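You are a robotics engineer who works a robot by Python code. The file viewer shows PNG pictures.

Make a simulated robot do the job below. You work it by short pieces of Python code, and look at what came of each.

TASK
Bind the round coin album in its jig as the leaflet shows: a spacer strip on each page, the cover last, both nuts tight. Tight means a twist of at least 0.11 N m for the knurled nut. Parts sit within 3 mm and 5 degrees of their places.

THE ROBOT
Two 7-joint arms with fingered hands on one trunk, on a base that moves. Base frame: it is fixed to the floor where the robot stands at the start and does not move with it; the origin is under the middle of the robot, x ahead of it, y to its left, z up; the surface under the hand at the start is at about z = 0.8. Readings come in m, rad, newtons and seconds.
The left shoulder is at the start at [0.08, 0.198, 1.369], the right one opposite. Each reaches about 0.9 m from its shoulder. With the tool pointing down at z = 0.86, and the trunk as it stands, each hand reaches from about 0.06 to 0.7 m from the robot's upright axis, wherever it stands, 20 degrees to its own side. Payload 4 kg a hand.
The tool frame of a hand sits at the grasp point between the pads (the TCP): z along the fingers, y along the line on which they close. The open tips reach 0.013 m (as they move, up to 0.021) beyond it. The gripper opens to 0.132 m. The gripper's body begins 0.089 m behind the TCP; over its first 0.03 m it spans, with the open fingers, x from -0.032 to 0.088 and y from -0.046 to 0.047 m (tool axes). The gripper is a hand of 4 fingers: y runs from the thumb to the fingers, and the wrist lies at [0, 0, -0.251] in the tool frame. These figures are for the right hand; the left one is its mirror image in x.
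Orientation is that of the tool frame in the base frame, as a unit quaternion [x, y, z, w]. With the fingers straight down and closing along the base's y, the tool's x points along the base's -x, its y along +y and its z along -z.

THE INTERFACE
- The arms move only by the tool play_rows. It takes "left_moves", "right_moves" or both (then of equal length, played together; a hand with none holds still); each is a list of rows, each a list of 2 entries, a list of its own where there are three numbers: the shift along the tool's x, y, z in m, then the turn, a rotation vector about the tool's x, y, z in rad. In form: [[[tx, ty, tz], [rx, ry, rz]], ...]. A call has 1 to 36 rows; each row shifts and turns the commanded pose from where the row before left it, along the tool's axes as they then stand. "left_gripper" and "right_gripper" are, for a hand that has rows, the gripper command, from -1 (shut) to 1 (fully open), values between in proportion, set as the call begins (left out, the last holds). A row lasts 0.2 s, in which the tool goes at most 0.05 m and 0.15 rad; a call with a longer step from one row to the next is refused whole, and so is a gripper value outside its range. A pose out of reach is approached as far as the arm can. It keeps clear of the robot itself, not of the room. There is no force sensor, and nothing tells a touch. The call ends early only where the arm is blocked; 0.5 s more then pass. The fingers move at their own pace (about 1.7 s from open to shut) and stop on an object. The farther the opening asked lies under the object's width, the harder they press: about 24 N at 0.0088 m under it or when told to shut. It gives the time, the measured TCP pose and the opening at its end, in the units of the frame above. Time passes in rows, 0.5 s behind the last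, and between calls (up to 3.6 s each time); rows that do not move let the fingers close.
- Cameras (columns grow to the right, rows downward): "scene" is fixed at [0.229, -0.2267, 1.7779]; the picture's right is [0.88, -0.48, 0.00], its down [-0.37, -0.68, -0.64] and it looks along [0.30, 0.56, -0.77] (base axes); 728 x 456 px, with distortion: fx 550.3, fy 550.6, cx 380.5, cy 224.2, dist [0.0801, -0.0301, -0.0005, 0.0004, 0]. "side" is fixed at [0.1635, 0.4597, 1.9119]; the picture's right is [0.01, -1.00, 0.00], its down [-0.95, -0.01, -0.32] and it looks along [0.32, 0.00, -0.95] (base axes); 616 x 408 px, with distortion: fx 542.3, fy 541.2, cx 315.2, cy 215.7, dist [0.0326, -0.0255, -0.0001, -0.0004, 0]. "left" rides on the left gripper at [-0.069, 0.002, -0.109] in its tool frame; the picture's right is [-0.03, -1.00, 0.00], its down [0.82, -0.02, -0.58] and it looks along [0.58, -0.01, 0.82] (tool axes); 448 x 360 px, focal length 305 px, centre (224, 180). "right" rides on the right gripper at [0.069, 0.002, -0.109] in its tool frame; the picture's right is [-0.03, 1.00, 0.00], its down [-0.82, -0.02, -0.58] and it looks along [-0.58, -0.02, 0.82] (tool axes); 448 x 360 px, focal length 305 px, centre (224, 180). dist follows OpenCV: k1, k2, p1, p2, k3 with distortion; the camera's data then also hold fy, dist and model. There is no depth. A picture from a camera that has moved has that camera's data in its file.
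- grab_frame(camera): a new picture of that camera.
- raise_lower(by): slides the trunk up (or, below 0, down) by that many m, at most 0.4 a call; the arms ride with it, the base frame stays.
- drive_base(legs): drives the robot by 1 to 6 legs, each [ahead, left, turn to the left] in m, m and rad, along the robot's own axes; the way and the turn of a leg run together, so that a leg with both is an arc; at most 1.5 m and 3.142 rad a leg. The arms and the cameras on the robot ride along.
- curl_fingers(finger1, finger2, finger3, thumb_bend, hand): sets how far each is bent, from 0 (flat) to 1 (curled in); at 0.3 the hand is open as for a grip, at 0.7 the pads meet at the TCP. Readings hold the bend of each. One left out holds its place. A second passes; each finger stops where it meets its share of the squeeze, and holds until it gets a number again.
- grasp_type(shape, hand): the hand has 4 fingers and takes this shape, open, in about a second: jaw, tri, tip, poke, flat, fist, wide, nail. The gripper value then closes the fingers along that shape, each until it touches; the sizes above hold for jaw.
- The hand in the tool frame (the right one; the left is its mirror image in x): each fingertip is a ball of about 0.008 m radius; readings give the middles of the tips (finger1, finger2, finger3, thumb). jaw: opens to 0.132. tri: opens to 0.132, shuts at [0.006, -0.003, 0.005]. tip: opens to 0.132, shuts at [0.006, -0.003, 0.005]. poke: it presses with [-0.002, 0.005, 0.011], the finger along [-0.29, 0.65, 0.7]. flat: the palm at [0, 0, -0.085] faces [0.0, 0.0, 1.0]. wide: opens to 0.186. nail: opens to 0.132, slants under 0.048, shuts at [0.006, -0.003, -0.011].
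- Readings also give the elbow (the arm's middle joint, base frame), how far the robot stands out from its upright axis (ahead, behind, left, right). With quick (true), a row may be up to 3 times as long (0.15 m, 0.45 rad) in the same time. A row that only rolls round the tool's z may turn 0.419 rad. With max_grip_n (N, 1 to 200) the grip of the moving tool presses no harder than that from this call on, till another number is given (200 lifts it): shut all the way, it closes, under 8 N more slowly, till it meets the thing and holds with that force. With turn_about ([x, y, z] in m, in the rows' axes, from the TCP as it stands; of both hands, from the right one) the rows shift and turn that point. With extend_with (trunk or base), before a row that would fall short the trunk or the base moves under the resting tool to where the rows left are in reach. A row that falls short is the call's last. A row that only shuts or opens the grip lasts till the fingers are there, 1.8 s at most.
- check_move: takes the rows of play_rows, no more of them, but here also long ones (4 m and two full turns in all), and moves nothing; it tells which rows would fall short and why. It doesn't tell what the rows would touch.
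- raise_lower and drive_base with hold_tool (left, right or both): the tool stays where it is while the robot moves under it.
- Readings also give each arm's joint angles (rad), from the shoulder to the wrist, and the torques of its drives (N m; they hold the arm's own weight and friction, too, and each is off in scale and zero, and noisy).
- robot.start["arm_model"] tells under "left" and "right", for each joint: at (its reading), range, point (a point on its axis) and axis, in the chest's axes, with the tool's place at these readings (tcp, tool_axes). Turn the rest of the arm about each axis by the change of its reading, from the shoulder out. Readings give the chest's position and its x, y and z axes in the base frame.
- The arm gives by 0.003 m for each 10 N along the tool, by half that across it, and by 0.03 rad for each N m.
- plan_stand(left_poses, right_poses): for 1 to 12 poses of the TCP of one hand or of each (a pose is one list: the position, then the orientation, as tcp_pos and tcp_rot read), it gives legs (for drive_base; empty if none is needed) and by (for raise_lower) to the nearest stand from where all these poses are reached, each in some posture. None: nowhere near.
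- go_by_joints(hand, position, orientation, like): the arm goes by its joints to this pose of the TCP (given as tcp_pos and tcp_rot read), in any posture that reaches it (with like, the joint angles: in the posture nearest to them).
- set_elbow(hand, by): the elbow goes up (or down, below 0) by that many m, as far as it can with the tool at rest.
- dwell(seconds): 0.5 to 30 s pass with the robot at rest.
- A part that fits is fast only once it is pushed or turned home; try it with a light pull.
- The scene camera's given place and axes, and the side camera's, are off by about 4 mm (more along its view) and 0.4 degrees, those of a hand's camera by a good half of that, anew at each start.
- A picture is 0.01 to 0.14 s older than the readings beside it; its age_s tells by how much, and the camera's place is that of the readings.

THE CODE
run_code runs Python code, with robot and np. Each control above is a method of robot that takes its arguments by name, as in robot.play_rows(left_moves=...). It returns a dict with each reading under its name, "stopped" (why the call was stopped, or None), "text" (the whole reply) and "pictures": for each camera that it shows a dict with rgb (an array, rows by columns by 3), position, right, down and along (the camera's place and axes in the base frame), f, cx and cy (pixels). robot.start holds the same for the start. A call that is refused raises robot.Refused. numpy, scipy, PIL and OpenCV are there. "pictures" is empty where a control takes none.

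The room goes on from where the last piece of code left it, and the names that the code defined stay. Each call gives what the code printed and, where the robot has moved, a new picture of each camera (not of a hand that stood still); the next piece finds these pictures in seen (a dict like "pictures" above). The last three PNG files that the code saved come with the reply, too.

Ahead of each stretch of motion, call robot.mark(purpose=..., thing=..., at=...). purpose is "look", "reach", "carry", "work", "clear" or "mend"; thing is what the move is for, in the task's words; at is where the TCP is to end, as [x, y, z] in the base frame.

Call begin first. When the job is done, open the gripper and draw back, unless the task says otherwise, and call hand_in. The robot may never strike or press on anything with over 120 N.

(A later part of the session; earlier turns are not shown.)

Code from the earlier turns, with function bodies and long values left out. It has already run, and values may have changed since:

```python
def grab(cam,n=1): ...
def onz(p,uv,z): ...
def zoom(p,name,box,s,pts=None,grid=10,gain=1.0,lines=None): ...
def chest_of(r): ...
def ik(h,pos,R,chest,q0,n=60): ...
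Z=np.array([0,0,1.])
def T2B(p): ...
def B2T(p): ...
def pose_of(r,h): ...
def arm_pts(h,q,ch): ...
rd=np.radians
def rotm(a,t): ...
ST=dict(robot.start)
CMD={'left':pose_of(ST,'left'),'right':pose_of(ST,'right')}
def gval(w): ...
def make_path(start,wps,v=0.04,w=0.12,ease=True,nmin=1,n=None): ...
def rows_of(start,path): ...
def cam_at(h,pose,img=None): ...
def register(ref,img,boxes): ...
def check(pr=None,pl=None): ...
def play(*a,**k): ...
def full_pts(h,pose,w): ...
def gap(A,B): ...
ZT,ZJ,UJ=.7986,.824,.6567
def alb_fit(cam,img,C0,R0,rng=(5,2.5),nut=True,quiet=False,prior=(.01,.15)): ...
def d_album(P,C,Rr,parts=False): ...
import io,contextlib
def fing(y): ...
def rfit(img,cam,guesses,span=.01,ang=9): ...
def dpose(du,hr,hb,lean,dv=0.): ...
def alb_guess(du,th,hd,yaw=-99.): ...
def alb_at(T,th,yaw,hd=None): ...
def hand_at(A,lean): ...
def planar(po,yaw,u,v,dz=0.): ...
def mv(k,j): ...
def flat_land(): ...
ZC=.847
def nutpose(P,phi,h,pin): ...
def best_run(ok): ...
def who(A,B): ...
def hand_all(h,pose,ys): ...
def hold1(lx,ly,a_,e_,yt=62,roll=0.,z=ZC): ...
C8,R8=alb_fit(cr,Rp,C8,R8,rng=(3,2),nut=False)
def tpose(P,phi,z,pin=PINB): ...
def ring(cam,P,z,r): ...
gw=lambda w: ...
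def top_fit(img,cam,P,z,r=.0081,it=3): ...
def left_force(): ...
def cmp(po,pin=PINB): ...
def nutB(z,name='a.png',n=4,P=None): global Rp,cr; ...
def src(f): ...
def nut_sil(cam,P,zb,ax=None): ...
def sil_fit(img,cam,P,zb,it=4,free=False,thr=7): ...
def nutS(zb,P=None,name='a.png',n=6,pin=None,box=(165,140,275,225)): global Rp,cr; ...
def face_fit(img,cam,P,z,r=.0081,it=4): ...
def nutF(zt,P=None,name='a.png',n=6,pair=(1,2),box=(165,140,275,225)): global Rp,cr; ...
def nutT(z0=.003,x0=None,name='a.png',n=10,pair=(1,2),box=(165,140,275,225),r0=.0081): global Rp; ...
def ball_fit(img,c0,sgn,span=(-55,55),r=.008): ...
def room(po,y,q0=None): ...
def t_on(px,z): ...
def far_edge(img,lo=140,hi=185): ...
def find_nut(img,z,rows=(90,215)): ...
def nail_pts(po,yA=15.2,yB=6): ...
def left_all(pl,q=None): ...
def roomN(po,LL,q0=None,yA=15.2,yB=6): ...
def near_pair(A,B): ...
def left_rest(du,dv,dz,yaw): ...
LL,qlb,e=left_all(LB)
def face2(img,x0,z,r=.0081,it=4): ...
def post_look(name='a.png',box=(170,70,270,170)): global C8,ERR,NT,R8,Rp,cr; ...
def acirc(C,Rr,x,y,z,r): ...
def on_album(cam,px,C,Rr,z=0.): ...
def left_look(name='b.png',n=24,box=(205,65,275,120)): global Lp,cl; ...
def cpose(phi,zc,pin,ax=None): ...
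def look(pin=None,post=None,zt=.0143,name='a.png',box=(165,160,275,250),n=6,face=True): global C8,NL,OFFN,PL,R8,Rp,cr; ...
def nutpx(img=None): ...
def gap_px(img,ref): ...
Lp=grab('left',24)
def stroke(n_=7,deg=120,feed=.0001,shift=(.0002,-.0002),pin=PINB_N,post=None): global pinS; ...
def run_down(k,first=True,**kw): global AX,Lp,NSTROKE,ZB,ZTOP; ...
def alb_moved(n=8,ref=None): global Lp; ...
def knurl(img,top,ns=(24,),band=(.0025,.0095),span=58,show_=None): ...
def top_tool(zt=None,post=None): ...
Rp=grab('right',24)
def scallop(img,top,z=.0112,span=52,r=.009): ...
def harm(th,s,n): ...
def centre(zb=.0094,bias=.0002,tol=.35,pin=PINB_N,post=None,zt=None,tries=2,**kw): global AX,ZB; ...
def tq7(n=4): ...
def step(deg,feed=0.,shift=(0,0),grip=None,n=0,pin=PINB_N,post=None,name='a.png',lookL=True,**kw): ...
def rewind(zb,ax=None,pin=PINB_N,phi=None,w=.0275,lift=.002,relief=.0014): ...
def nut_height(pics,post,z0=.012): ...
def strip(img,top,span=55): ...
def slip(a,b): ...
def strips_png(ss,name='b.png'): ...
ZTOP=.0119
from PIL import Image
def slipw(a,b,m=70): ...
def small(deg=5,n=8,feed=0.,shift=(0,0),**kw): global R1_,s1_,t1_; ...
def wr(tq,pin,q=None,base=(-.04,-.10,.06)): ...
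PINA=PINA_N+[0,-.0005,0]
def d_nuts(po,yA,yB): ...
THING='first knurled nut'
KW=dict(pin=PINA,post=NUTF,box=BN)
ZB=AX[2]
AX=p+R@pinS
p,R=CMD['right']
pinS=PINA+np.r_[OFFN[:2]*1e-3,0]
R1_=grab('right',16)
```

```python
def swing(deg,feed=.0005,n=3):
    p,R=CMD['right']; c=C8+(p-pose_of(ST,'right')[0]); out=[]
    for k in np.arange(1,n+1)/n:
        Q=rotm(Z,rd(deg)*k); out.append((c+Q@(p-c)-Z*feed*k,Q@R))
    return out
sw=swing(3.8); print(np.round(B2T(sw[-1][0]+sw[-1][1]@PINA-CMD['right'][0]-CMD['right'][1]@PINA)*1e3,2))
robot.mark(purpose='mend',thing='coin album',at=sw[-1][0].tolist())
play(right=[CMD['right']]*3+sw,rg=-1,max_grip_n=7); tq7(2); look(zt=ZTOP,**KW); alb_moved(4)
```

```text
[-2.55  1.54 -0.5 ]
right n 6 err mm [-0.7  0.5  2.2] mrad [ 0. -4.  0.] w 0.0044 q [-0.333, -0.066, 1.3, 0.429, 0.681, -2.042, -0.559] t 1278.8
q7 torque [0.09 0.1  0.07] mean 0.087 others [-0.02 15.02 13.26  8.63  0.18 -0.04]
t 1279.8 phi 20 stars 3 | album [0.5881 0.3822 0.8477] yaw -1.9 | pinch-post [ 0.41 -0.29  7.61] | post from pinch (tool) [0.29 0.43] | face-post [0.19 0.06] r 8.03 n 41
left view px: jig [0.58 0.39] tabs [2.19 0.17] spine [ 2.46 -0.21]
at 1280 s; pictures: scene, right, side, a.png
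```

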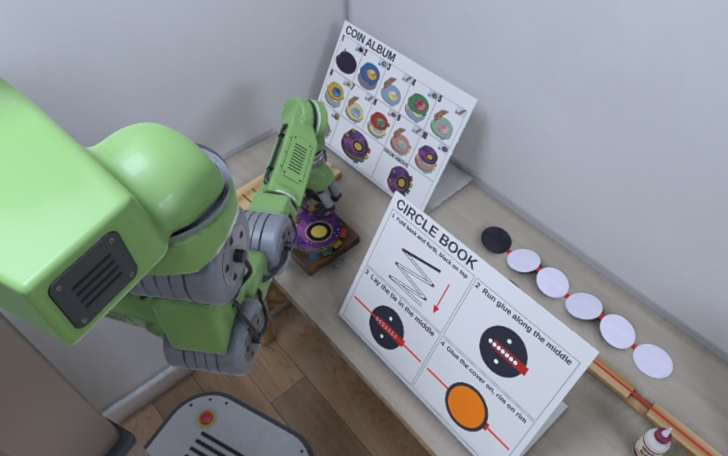

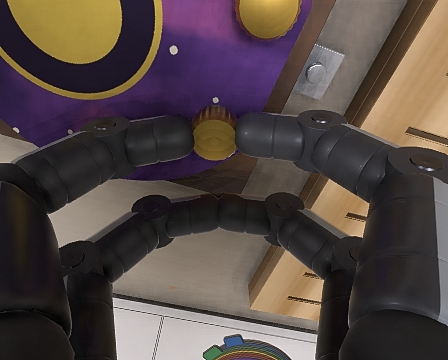

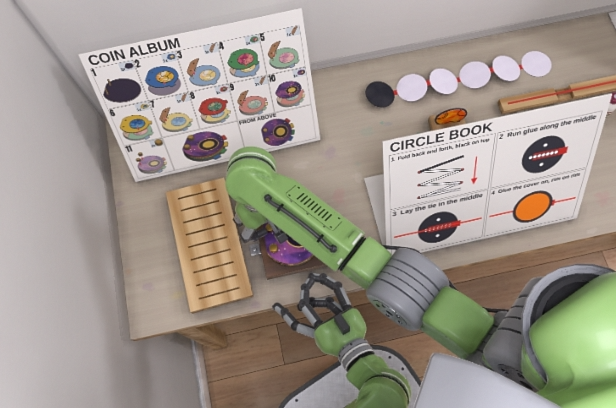

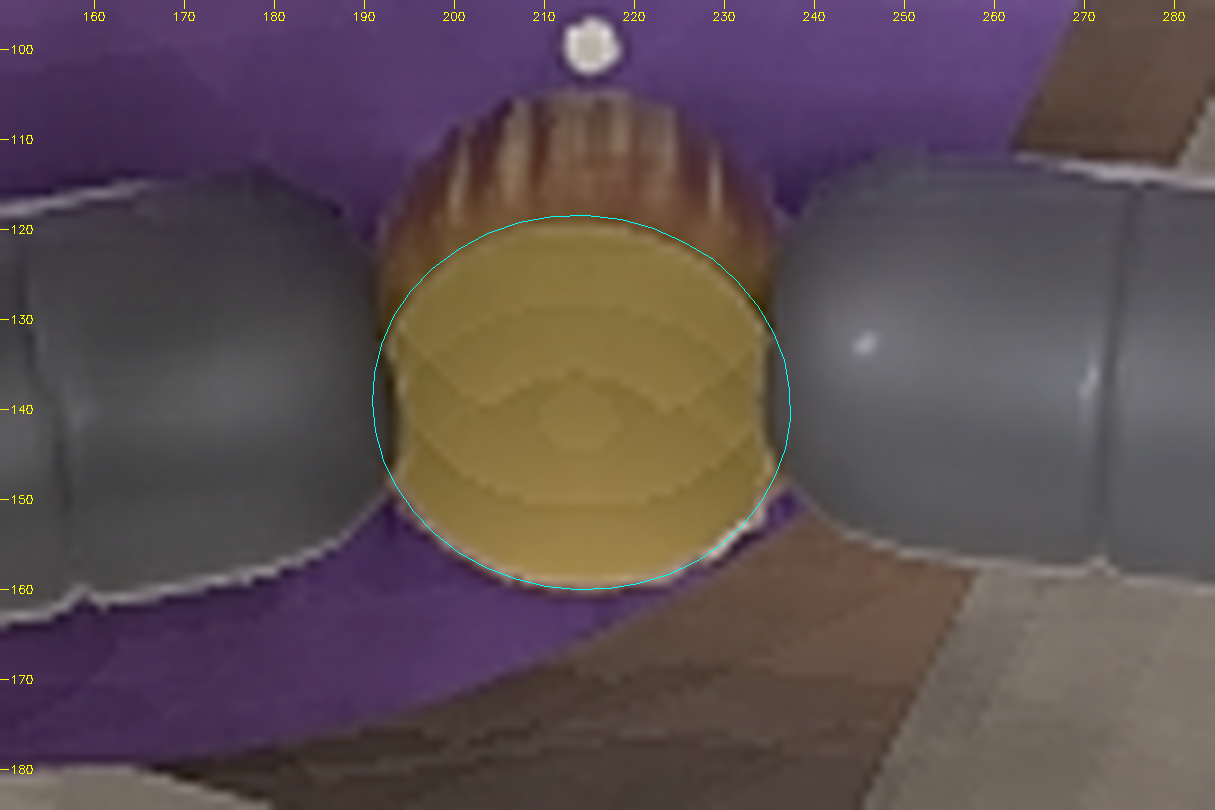

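```python
CSEAT,RSEAT=T2B([.5875,.3818,ZC]),rotm(Z,rd(-1.9))@np.array([T2B([1,0,0]),T2B([0,1,0]),Z]).T
p,R=CMD['right']
r1=[(p+Z*z,R) for z in(.0008,.0012,.002,.007,.018,.034)]
end=(p+Z*.125+T2B([-.02,-.025,0]),rotm(Z,rd(-12))@R); r2=make_path(r1[-1],[end],v=.03)
q=None
for a,b in r1[3:]+r2:
    s,q=roomN((a,b),LL,q,40,40); print(s)
print(check(right=r1+r2))
robot.mark(purpose='clear',thing='coin album',at=end[0].tolist())
play(right=r1,rg=gval(.0275),max_grip_n=20); play(right=r2,rg=1,max_grip_n=200)
Rp=grab('right',8); Lp=grab('left',30)
zoom(Rp,'a.png',(60,40,400,330),3,grid=20,gain=1.3); zoom(Lp,'b.png',(40,10,320,130),4,grid=20,gain=2.2)
```

```text
cover 5.1 farnut 21.6 jig 28 rack 32 leaflet 142 circle 137 left 77 ik 0.0001 q7 -0.56
cover 16.1 farnut 24.3 jig 39 rack 43 leaflet 147 circle 139 left 81 ik 0.0001 q7 -0.54
cover 32.1 farnut 33.3 jig 55 rack 58 leaflet 155 circle 143 left 84 ik 0.0000 q7 -0.51
cover 43.5 farnut 40.9 jig 67 rack 70 leaflet 163 circle 147 left 86 ik 0.0001 q7 -0.47
cover 66.3 farnut 59.5 jig 89 rack 94 leaflet 181 circle 138 left 91 ik 0.0000 q7 -0.38
cover 89.0 farnut 80.3 jig 112 rack 117 leaflet 199 circle 128 left 97 ik 0.0000 q7 -0.29
cover 111.8 farnut 101.7 jig 135 rack 141 leaflet 216 circle 121 left 98 ik 0.0000 q7 -0.15
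cover 123.1 farnut 112.3 jig 146 rack 153 leaflet 225 circle 118 left 98 ik 0.0000 q7 -0.07
Traceback (most recent call last):
  File "code609", line 8, in <module>
    print(check(right=r1+r2))
          ~~~~~^^^^^^^^^^^^^
TypeError: check() got an unexpected keyword argument 'right'
at 1280 s; pictures: none, as the robot has not moved
```

```python
print(robot.check_move(right_moves=rows_of(CMD['right'],r1+r2))['text'][:300])
robot.mark(purpose='clear',thing='coin album',at=end[0].tolist())
play(right=r1,rg=gval(.0275),max_grip_n=20); play(right=r2,rg=1,max_grip_n=200)
Rp=grab('right',8); Lp=grab('left',30)
zoom(Rp,'a.png',(60,40,400,330),3,grid=20,gain=1.3); zoom(Lp,'b.png',(40,10,320,130),4,grid=20,gain=2.2)
```

```text
every row is in reach
right fingertips at the last pose, as now bent (base frame): [[0.468, 0.544, 0.98], [0.505, 0.549, 0.981], [0.509, 0.54, 0.981], [0.479, 0.517, 0.981]]
right n 6 err mm [-3.2  1.   3.4] mrad [-2. -6. -1.] w 0.0264 q [-0.333, -0.079, 1.398, 0.408, 0.733, -2.136, -0.504] t 1282.4
right n 5 err mm [-2.1 -0.6  2.5] mrad [-2. -8.  2.] w 0.1318 q [-0.319, -0.208, 1.651, 0.492, 0.976, -2.498, -0.066] t 1283.9
at 1284 s; pictures: scene, right, side, a.png, b.png
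```

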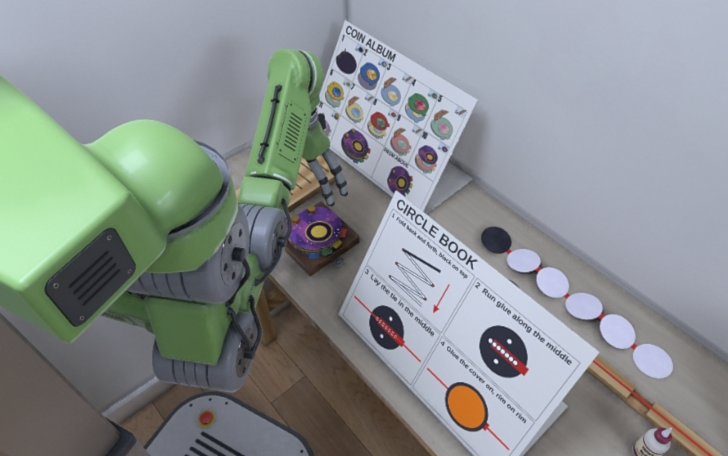

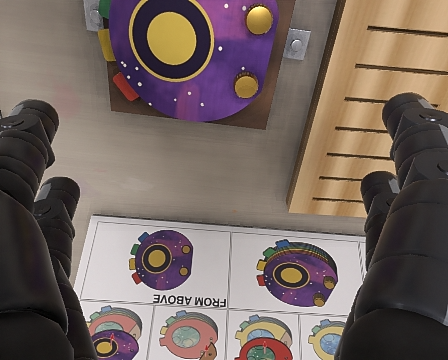

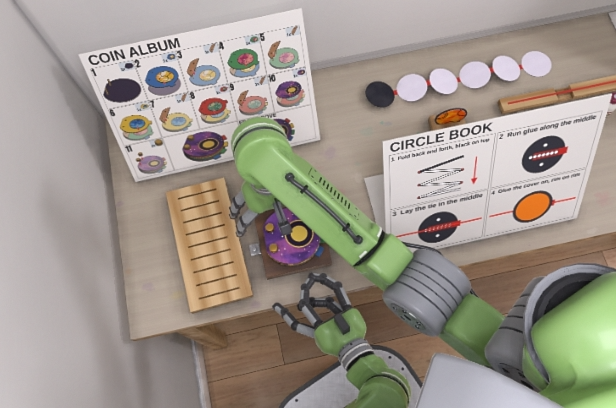

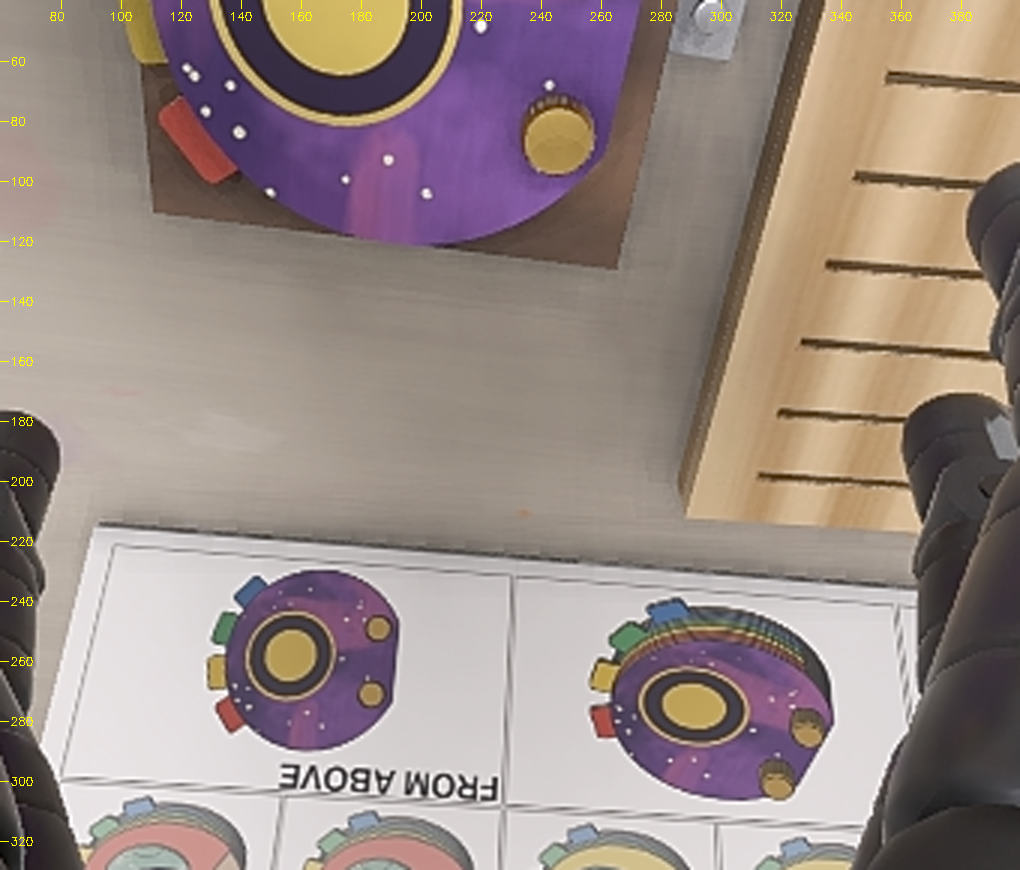

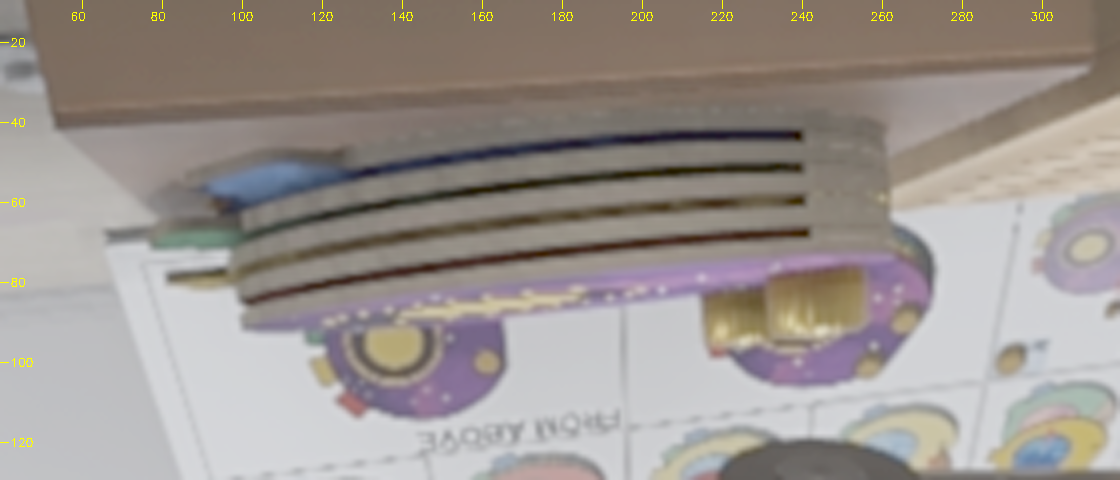

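```python
cl=cam_at('left',pose_of(ST,'left')); cr=cam_at('right',pose_of(ST,'right'))
with contextlib.redirect_stdout(io.StringIO()):
    ns,C,Rr=rfit(Rp,cr,[(CSEAT,RSEAT)],span=.004,ang=3); C9,R9=alb_fit(cr,Rp,C,Rr,rng=(4,2),nut=False,prior=(.003,.006))
print('stars',ns,'album',np.round(B2T(C9),4),'yaw',np.degrees(np.arctan2(*B2T(R9[:,0])[1::-1])),'tilt',np.round(np.degrees(B2T(R9[:,2])[:2]),2))
for px in([110.7,110.2],[265.3,129.3]): print('jig corner',np.round(B2T(on_album(cr,np.array(px),T2B([0,0,ZJ]),np.eye(3),0.)),4))
zoom(Lp,'a.png',(205,60,275,110),14,grid=5,gain=2.0)
S0=robot.start['pictures']; Sn=grab('scene',6); Dn=grab('side',6)
Image.fromarray(np.vstack([S0['scene']['rgb'],Sn['rgb']])).resize((1092,1368)).save('b.png')
Image.fromarray(np.vstack([S0['side']['rgb'],Dn['rgb']])).resize((1047,1387)).save('c.png')
```

```text
stars 9 album [0.5867 0.3807 0.8474] yaw -1.8665270880174776 tilt [-0.03  0.09]
jig corner [0.656  0.3082 0.    ]
jig corner [0.6581 0.4477 0.    ]
at 1284 s; pictures: a.png, b.png, c.png
```

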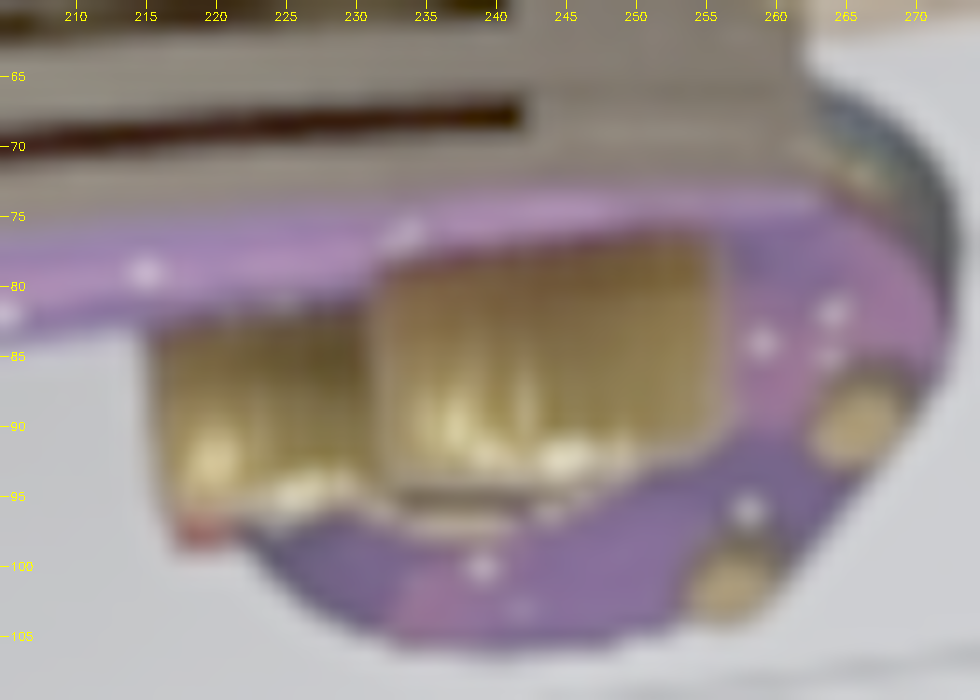

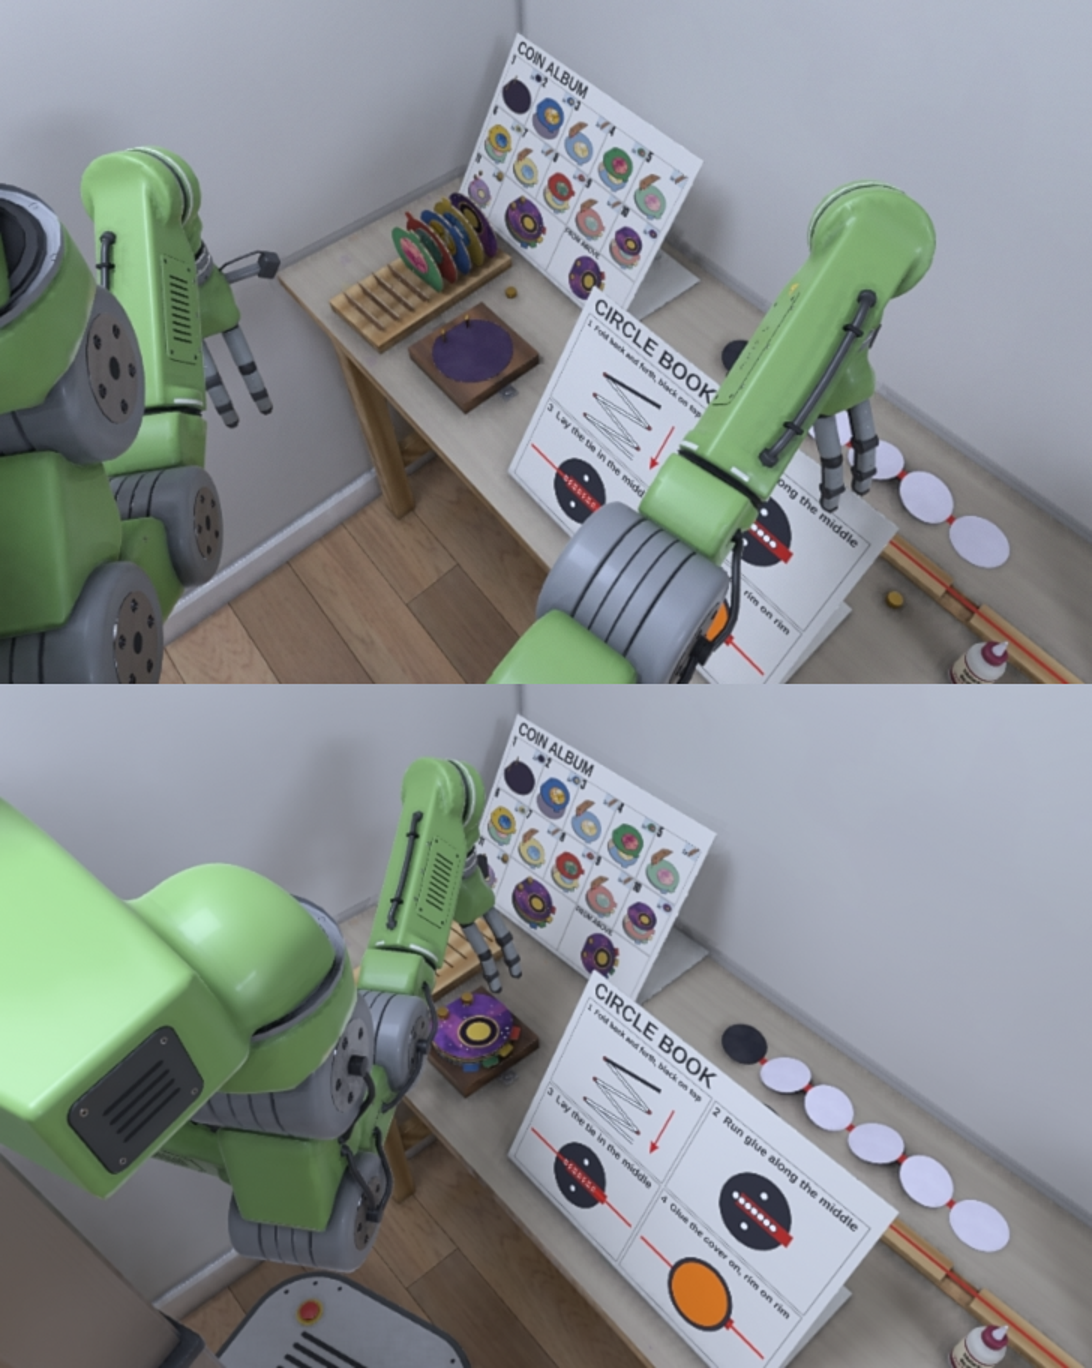

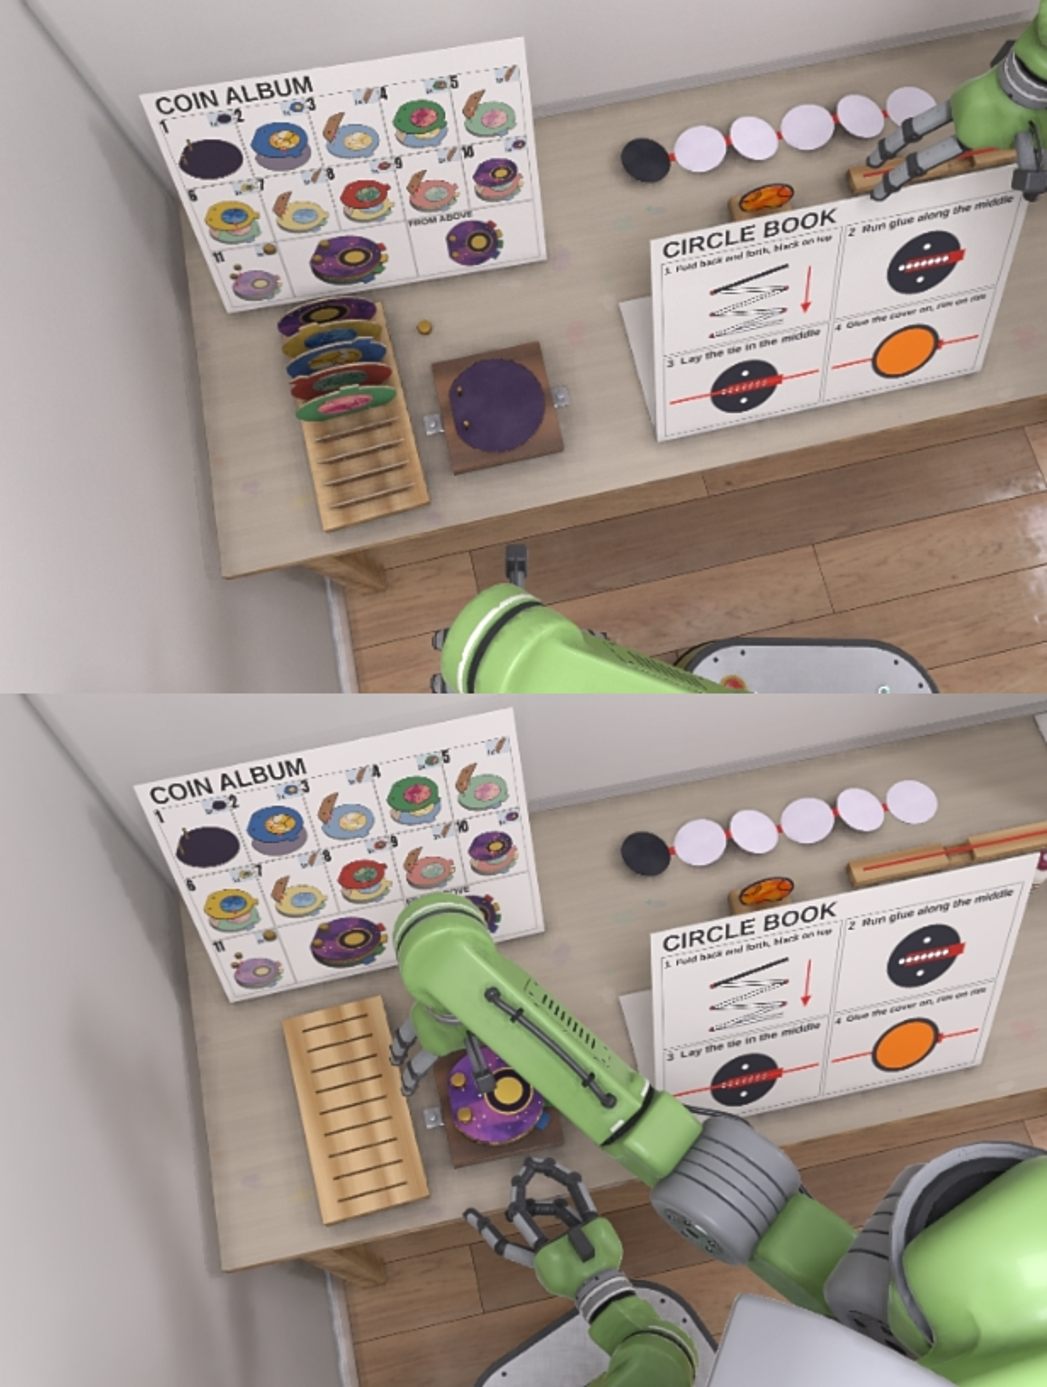

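```python
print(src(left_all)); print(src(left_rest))
pl,Rl=CMD['left']; print('tool axes in table frame',np.round(B2T(Rl.T),2),'tcp',np.round(B2T(pl),3),'elbow',np.round(B2T(np.array(ST['left_elbow'])),3))
sd=Dn
for px in([131,339],[120,240]): print('table edge at wall',np.round(B2T(onz(sd,px,.8)),3))
ch=chest_of(ST); q0=np.array(ST['left_joint angles'])
a,r=full_pts('right',pose_of(ST,'right'),.132); RA_=arm_pts('right',np.array(ST['right_joint angles']),ch); RR=(np.r_[a,RA_[0]],np.r_[r,RA_[1]])
for d in([0,0,0],[-.06,0,.04],[-.08,.01,.05],[-.05,0,.07]):
    e=(pl+T2B(d),Rl); q,er=ik('left',*e,ch,q0); A_=arm_pts('left',q,ch); h,rh=full_pts('left',e,.132); P=B2T(np.r_[h,A_[0]]); rr_=np.r_[rh,A_[1]]
    print(d,'ik',round(er,4),np.round(q,2),'max v %.3f'%(P[:,1]+rr_).max(),'right %.0f'%(gap((np.r_[h,A_[0]],rr_),RR)*1e3),'album %.0f'%((d_album(h,CSEAT,RSEAT)-rh).min()*1e3),'low z %.3f'%(h[:,2]-rh).min(), robot.check_move(left_moves=rows_of(CMD['left'],make_path(CMD['left'],[e],v=.025)))['text'][:60])
```

```text
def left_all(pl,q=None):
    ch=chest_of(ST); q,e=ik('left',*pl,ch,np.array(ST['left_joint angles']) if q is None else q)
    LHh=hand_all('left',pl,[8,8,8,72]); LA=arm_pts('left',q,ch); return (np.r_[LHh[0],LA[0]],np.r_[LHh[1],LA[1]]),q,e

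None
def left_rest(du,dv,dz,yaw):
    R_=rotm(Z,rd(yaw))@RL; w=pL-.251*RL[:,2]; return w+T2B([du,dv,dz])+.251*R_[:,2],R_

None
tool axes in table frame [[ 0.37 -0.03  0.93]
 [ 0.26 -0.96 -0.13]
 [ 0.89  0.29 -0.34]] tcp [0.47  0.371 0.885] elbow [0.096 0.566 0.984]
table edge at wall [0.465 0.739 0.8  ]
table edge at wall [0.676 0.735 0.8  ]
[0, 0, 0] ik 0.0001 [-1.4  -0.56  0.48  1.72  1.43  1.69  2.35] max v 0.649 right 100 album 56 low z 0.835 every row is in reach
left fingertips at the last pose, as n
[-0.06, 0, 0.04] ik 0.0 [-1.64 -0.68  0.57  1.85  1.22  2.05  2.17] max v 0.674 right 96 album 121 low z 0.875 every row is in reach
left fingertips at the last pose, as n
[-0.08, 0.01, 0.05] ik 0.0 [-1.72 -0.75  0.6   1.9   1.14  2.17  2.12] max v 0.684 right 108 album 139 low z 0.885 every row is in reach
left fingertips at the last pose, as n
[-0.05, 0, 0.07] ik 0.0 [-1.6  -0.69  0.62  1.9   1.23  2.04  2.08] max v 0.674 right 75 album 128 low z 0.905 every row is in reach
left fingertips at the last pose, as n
at 1284 s; pictures: scene, side
```

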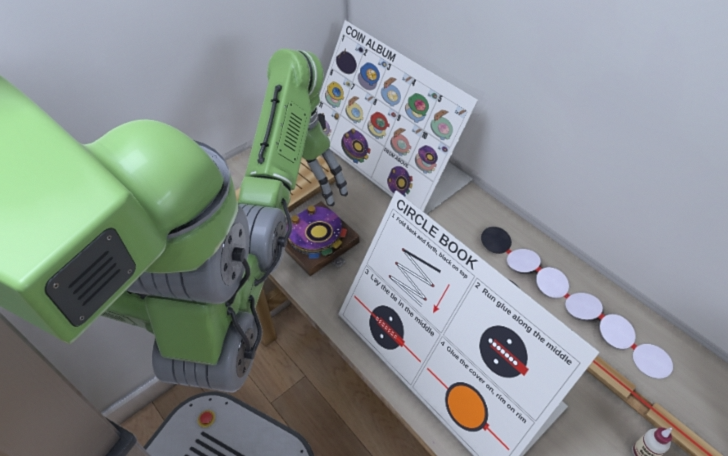

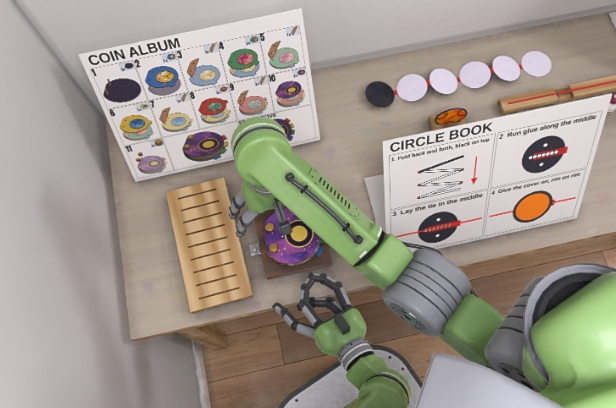

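```python
e=(pl+T2B([-.06,-.005,.04]),Rl)
robot.mark(purpose='clear',thing='coin album',at=e[0].tolist())
play(left=make_path(CMD['left'],[e],v=.018),lg=1,max_grip_n=200)
Lp=grab('left',16); Rq=grab('right',8)
print('album moved px in right view',np.round(register(Rp,Rq,[(130,10,270,115),(90,225,360,300)]),2))
zoom(Lp,'a.png',(40,0,360,180),3,grid=20,gain=1.8)
```

```text
left n 6 err mm [-2.7 -1.8 -1. ] mrad [ 1. -3.  2.] w 0.1316 q [-1.676, -0.668, 0.574, 1.81, 1.196, 2.087, 2.182] t 1285.6
album moved px in right view [[ 0.09  0.95  0.09]
 [-0.18  1.07  0.15]]
at 1286 s; pictures: scene, left, side, a.png
```

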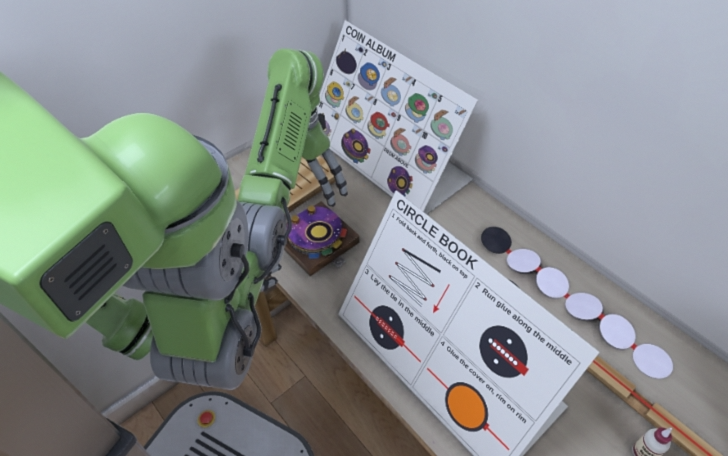

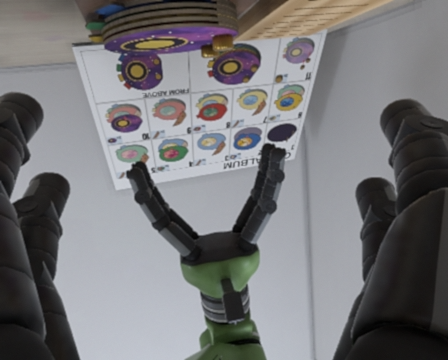

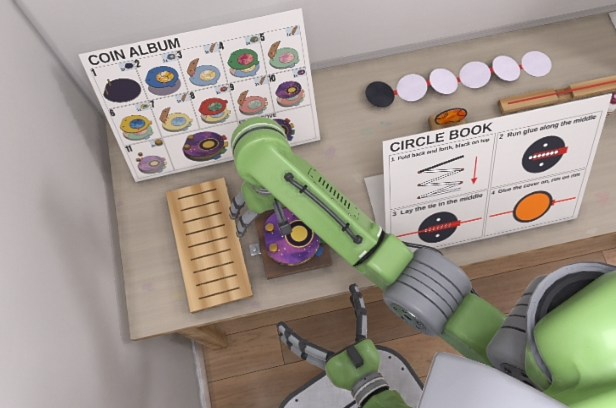

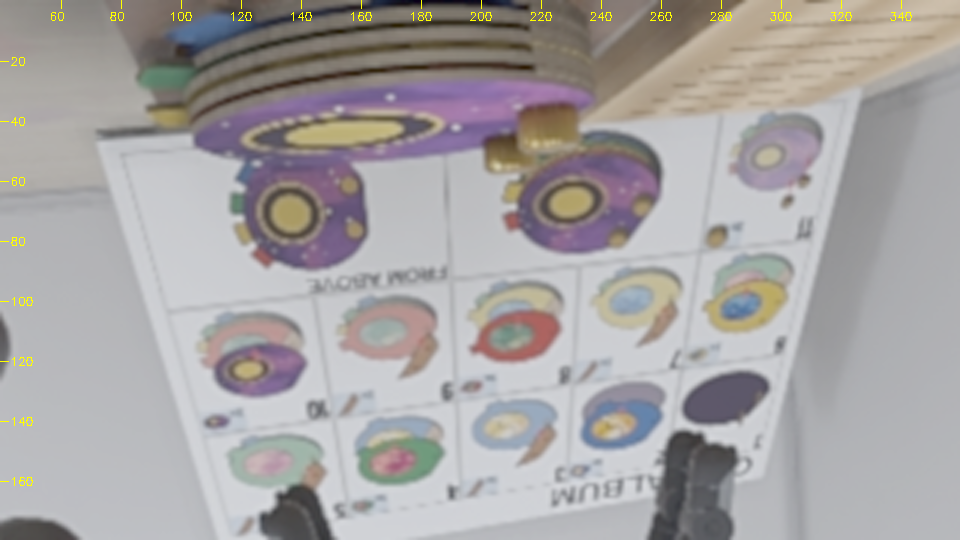

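Request:
hand_in()

```text
Handed in.
```

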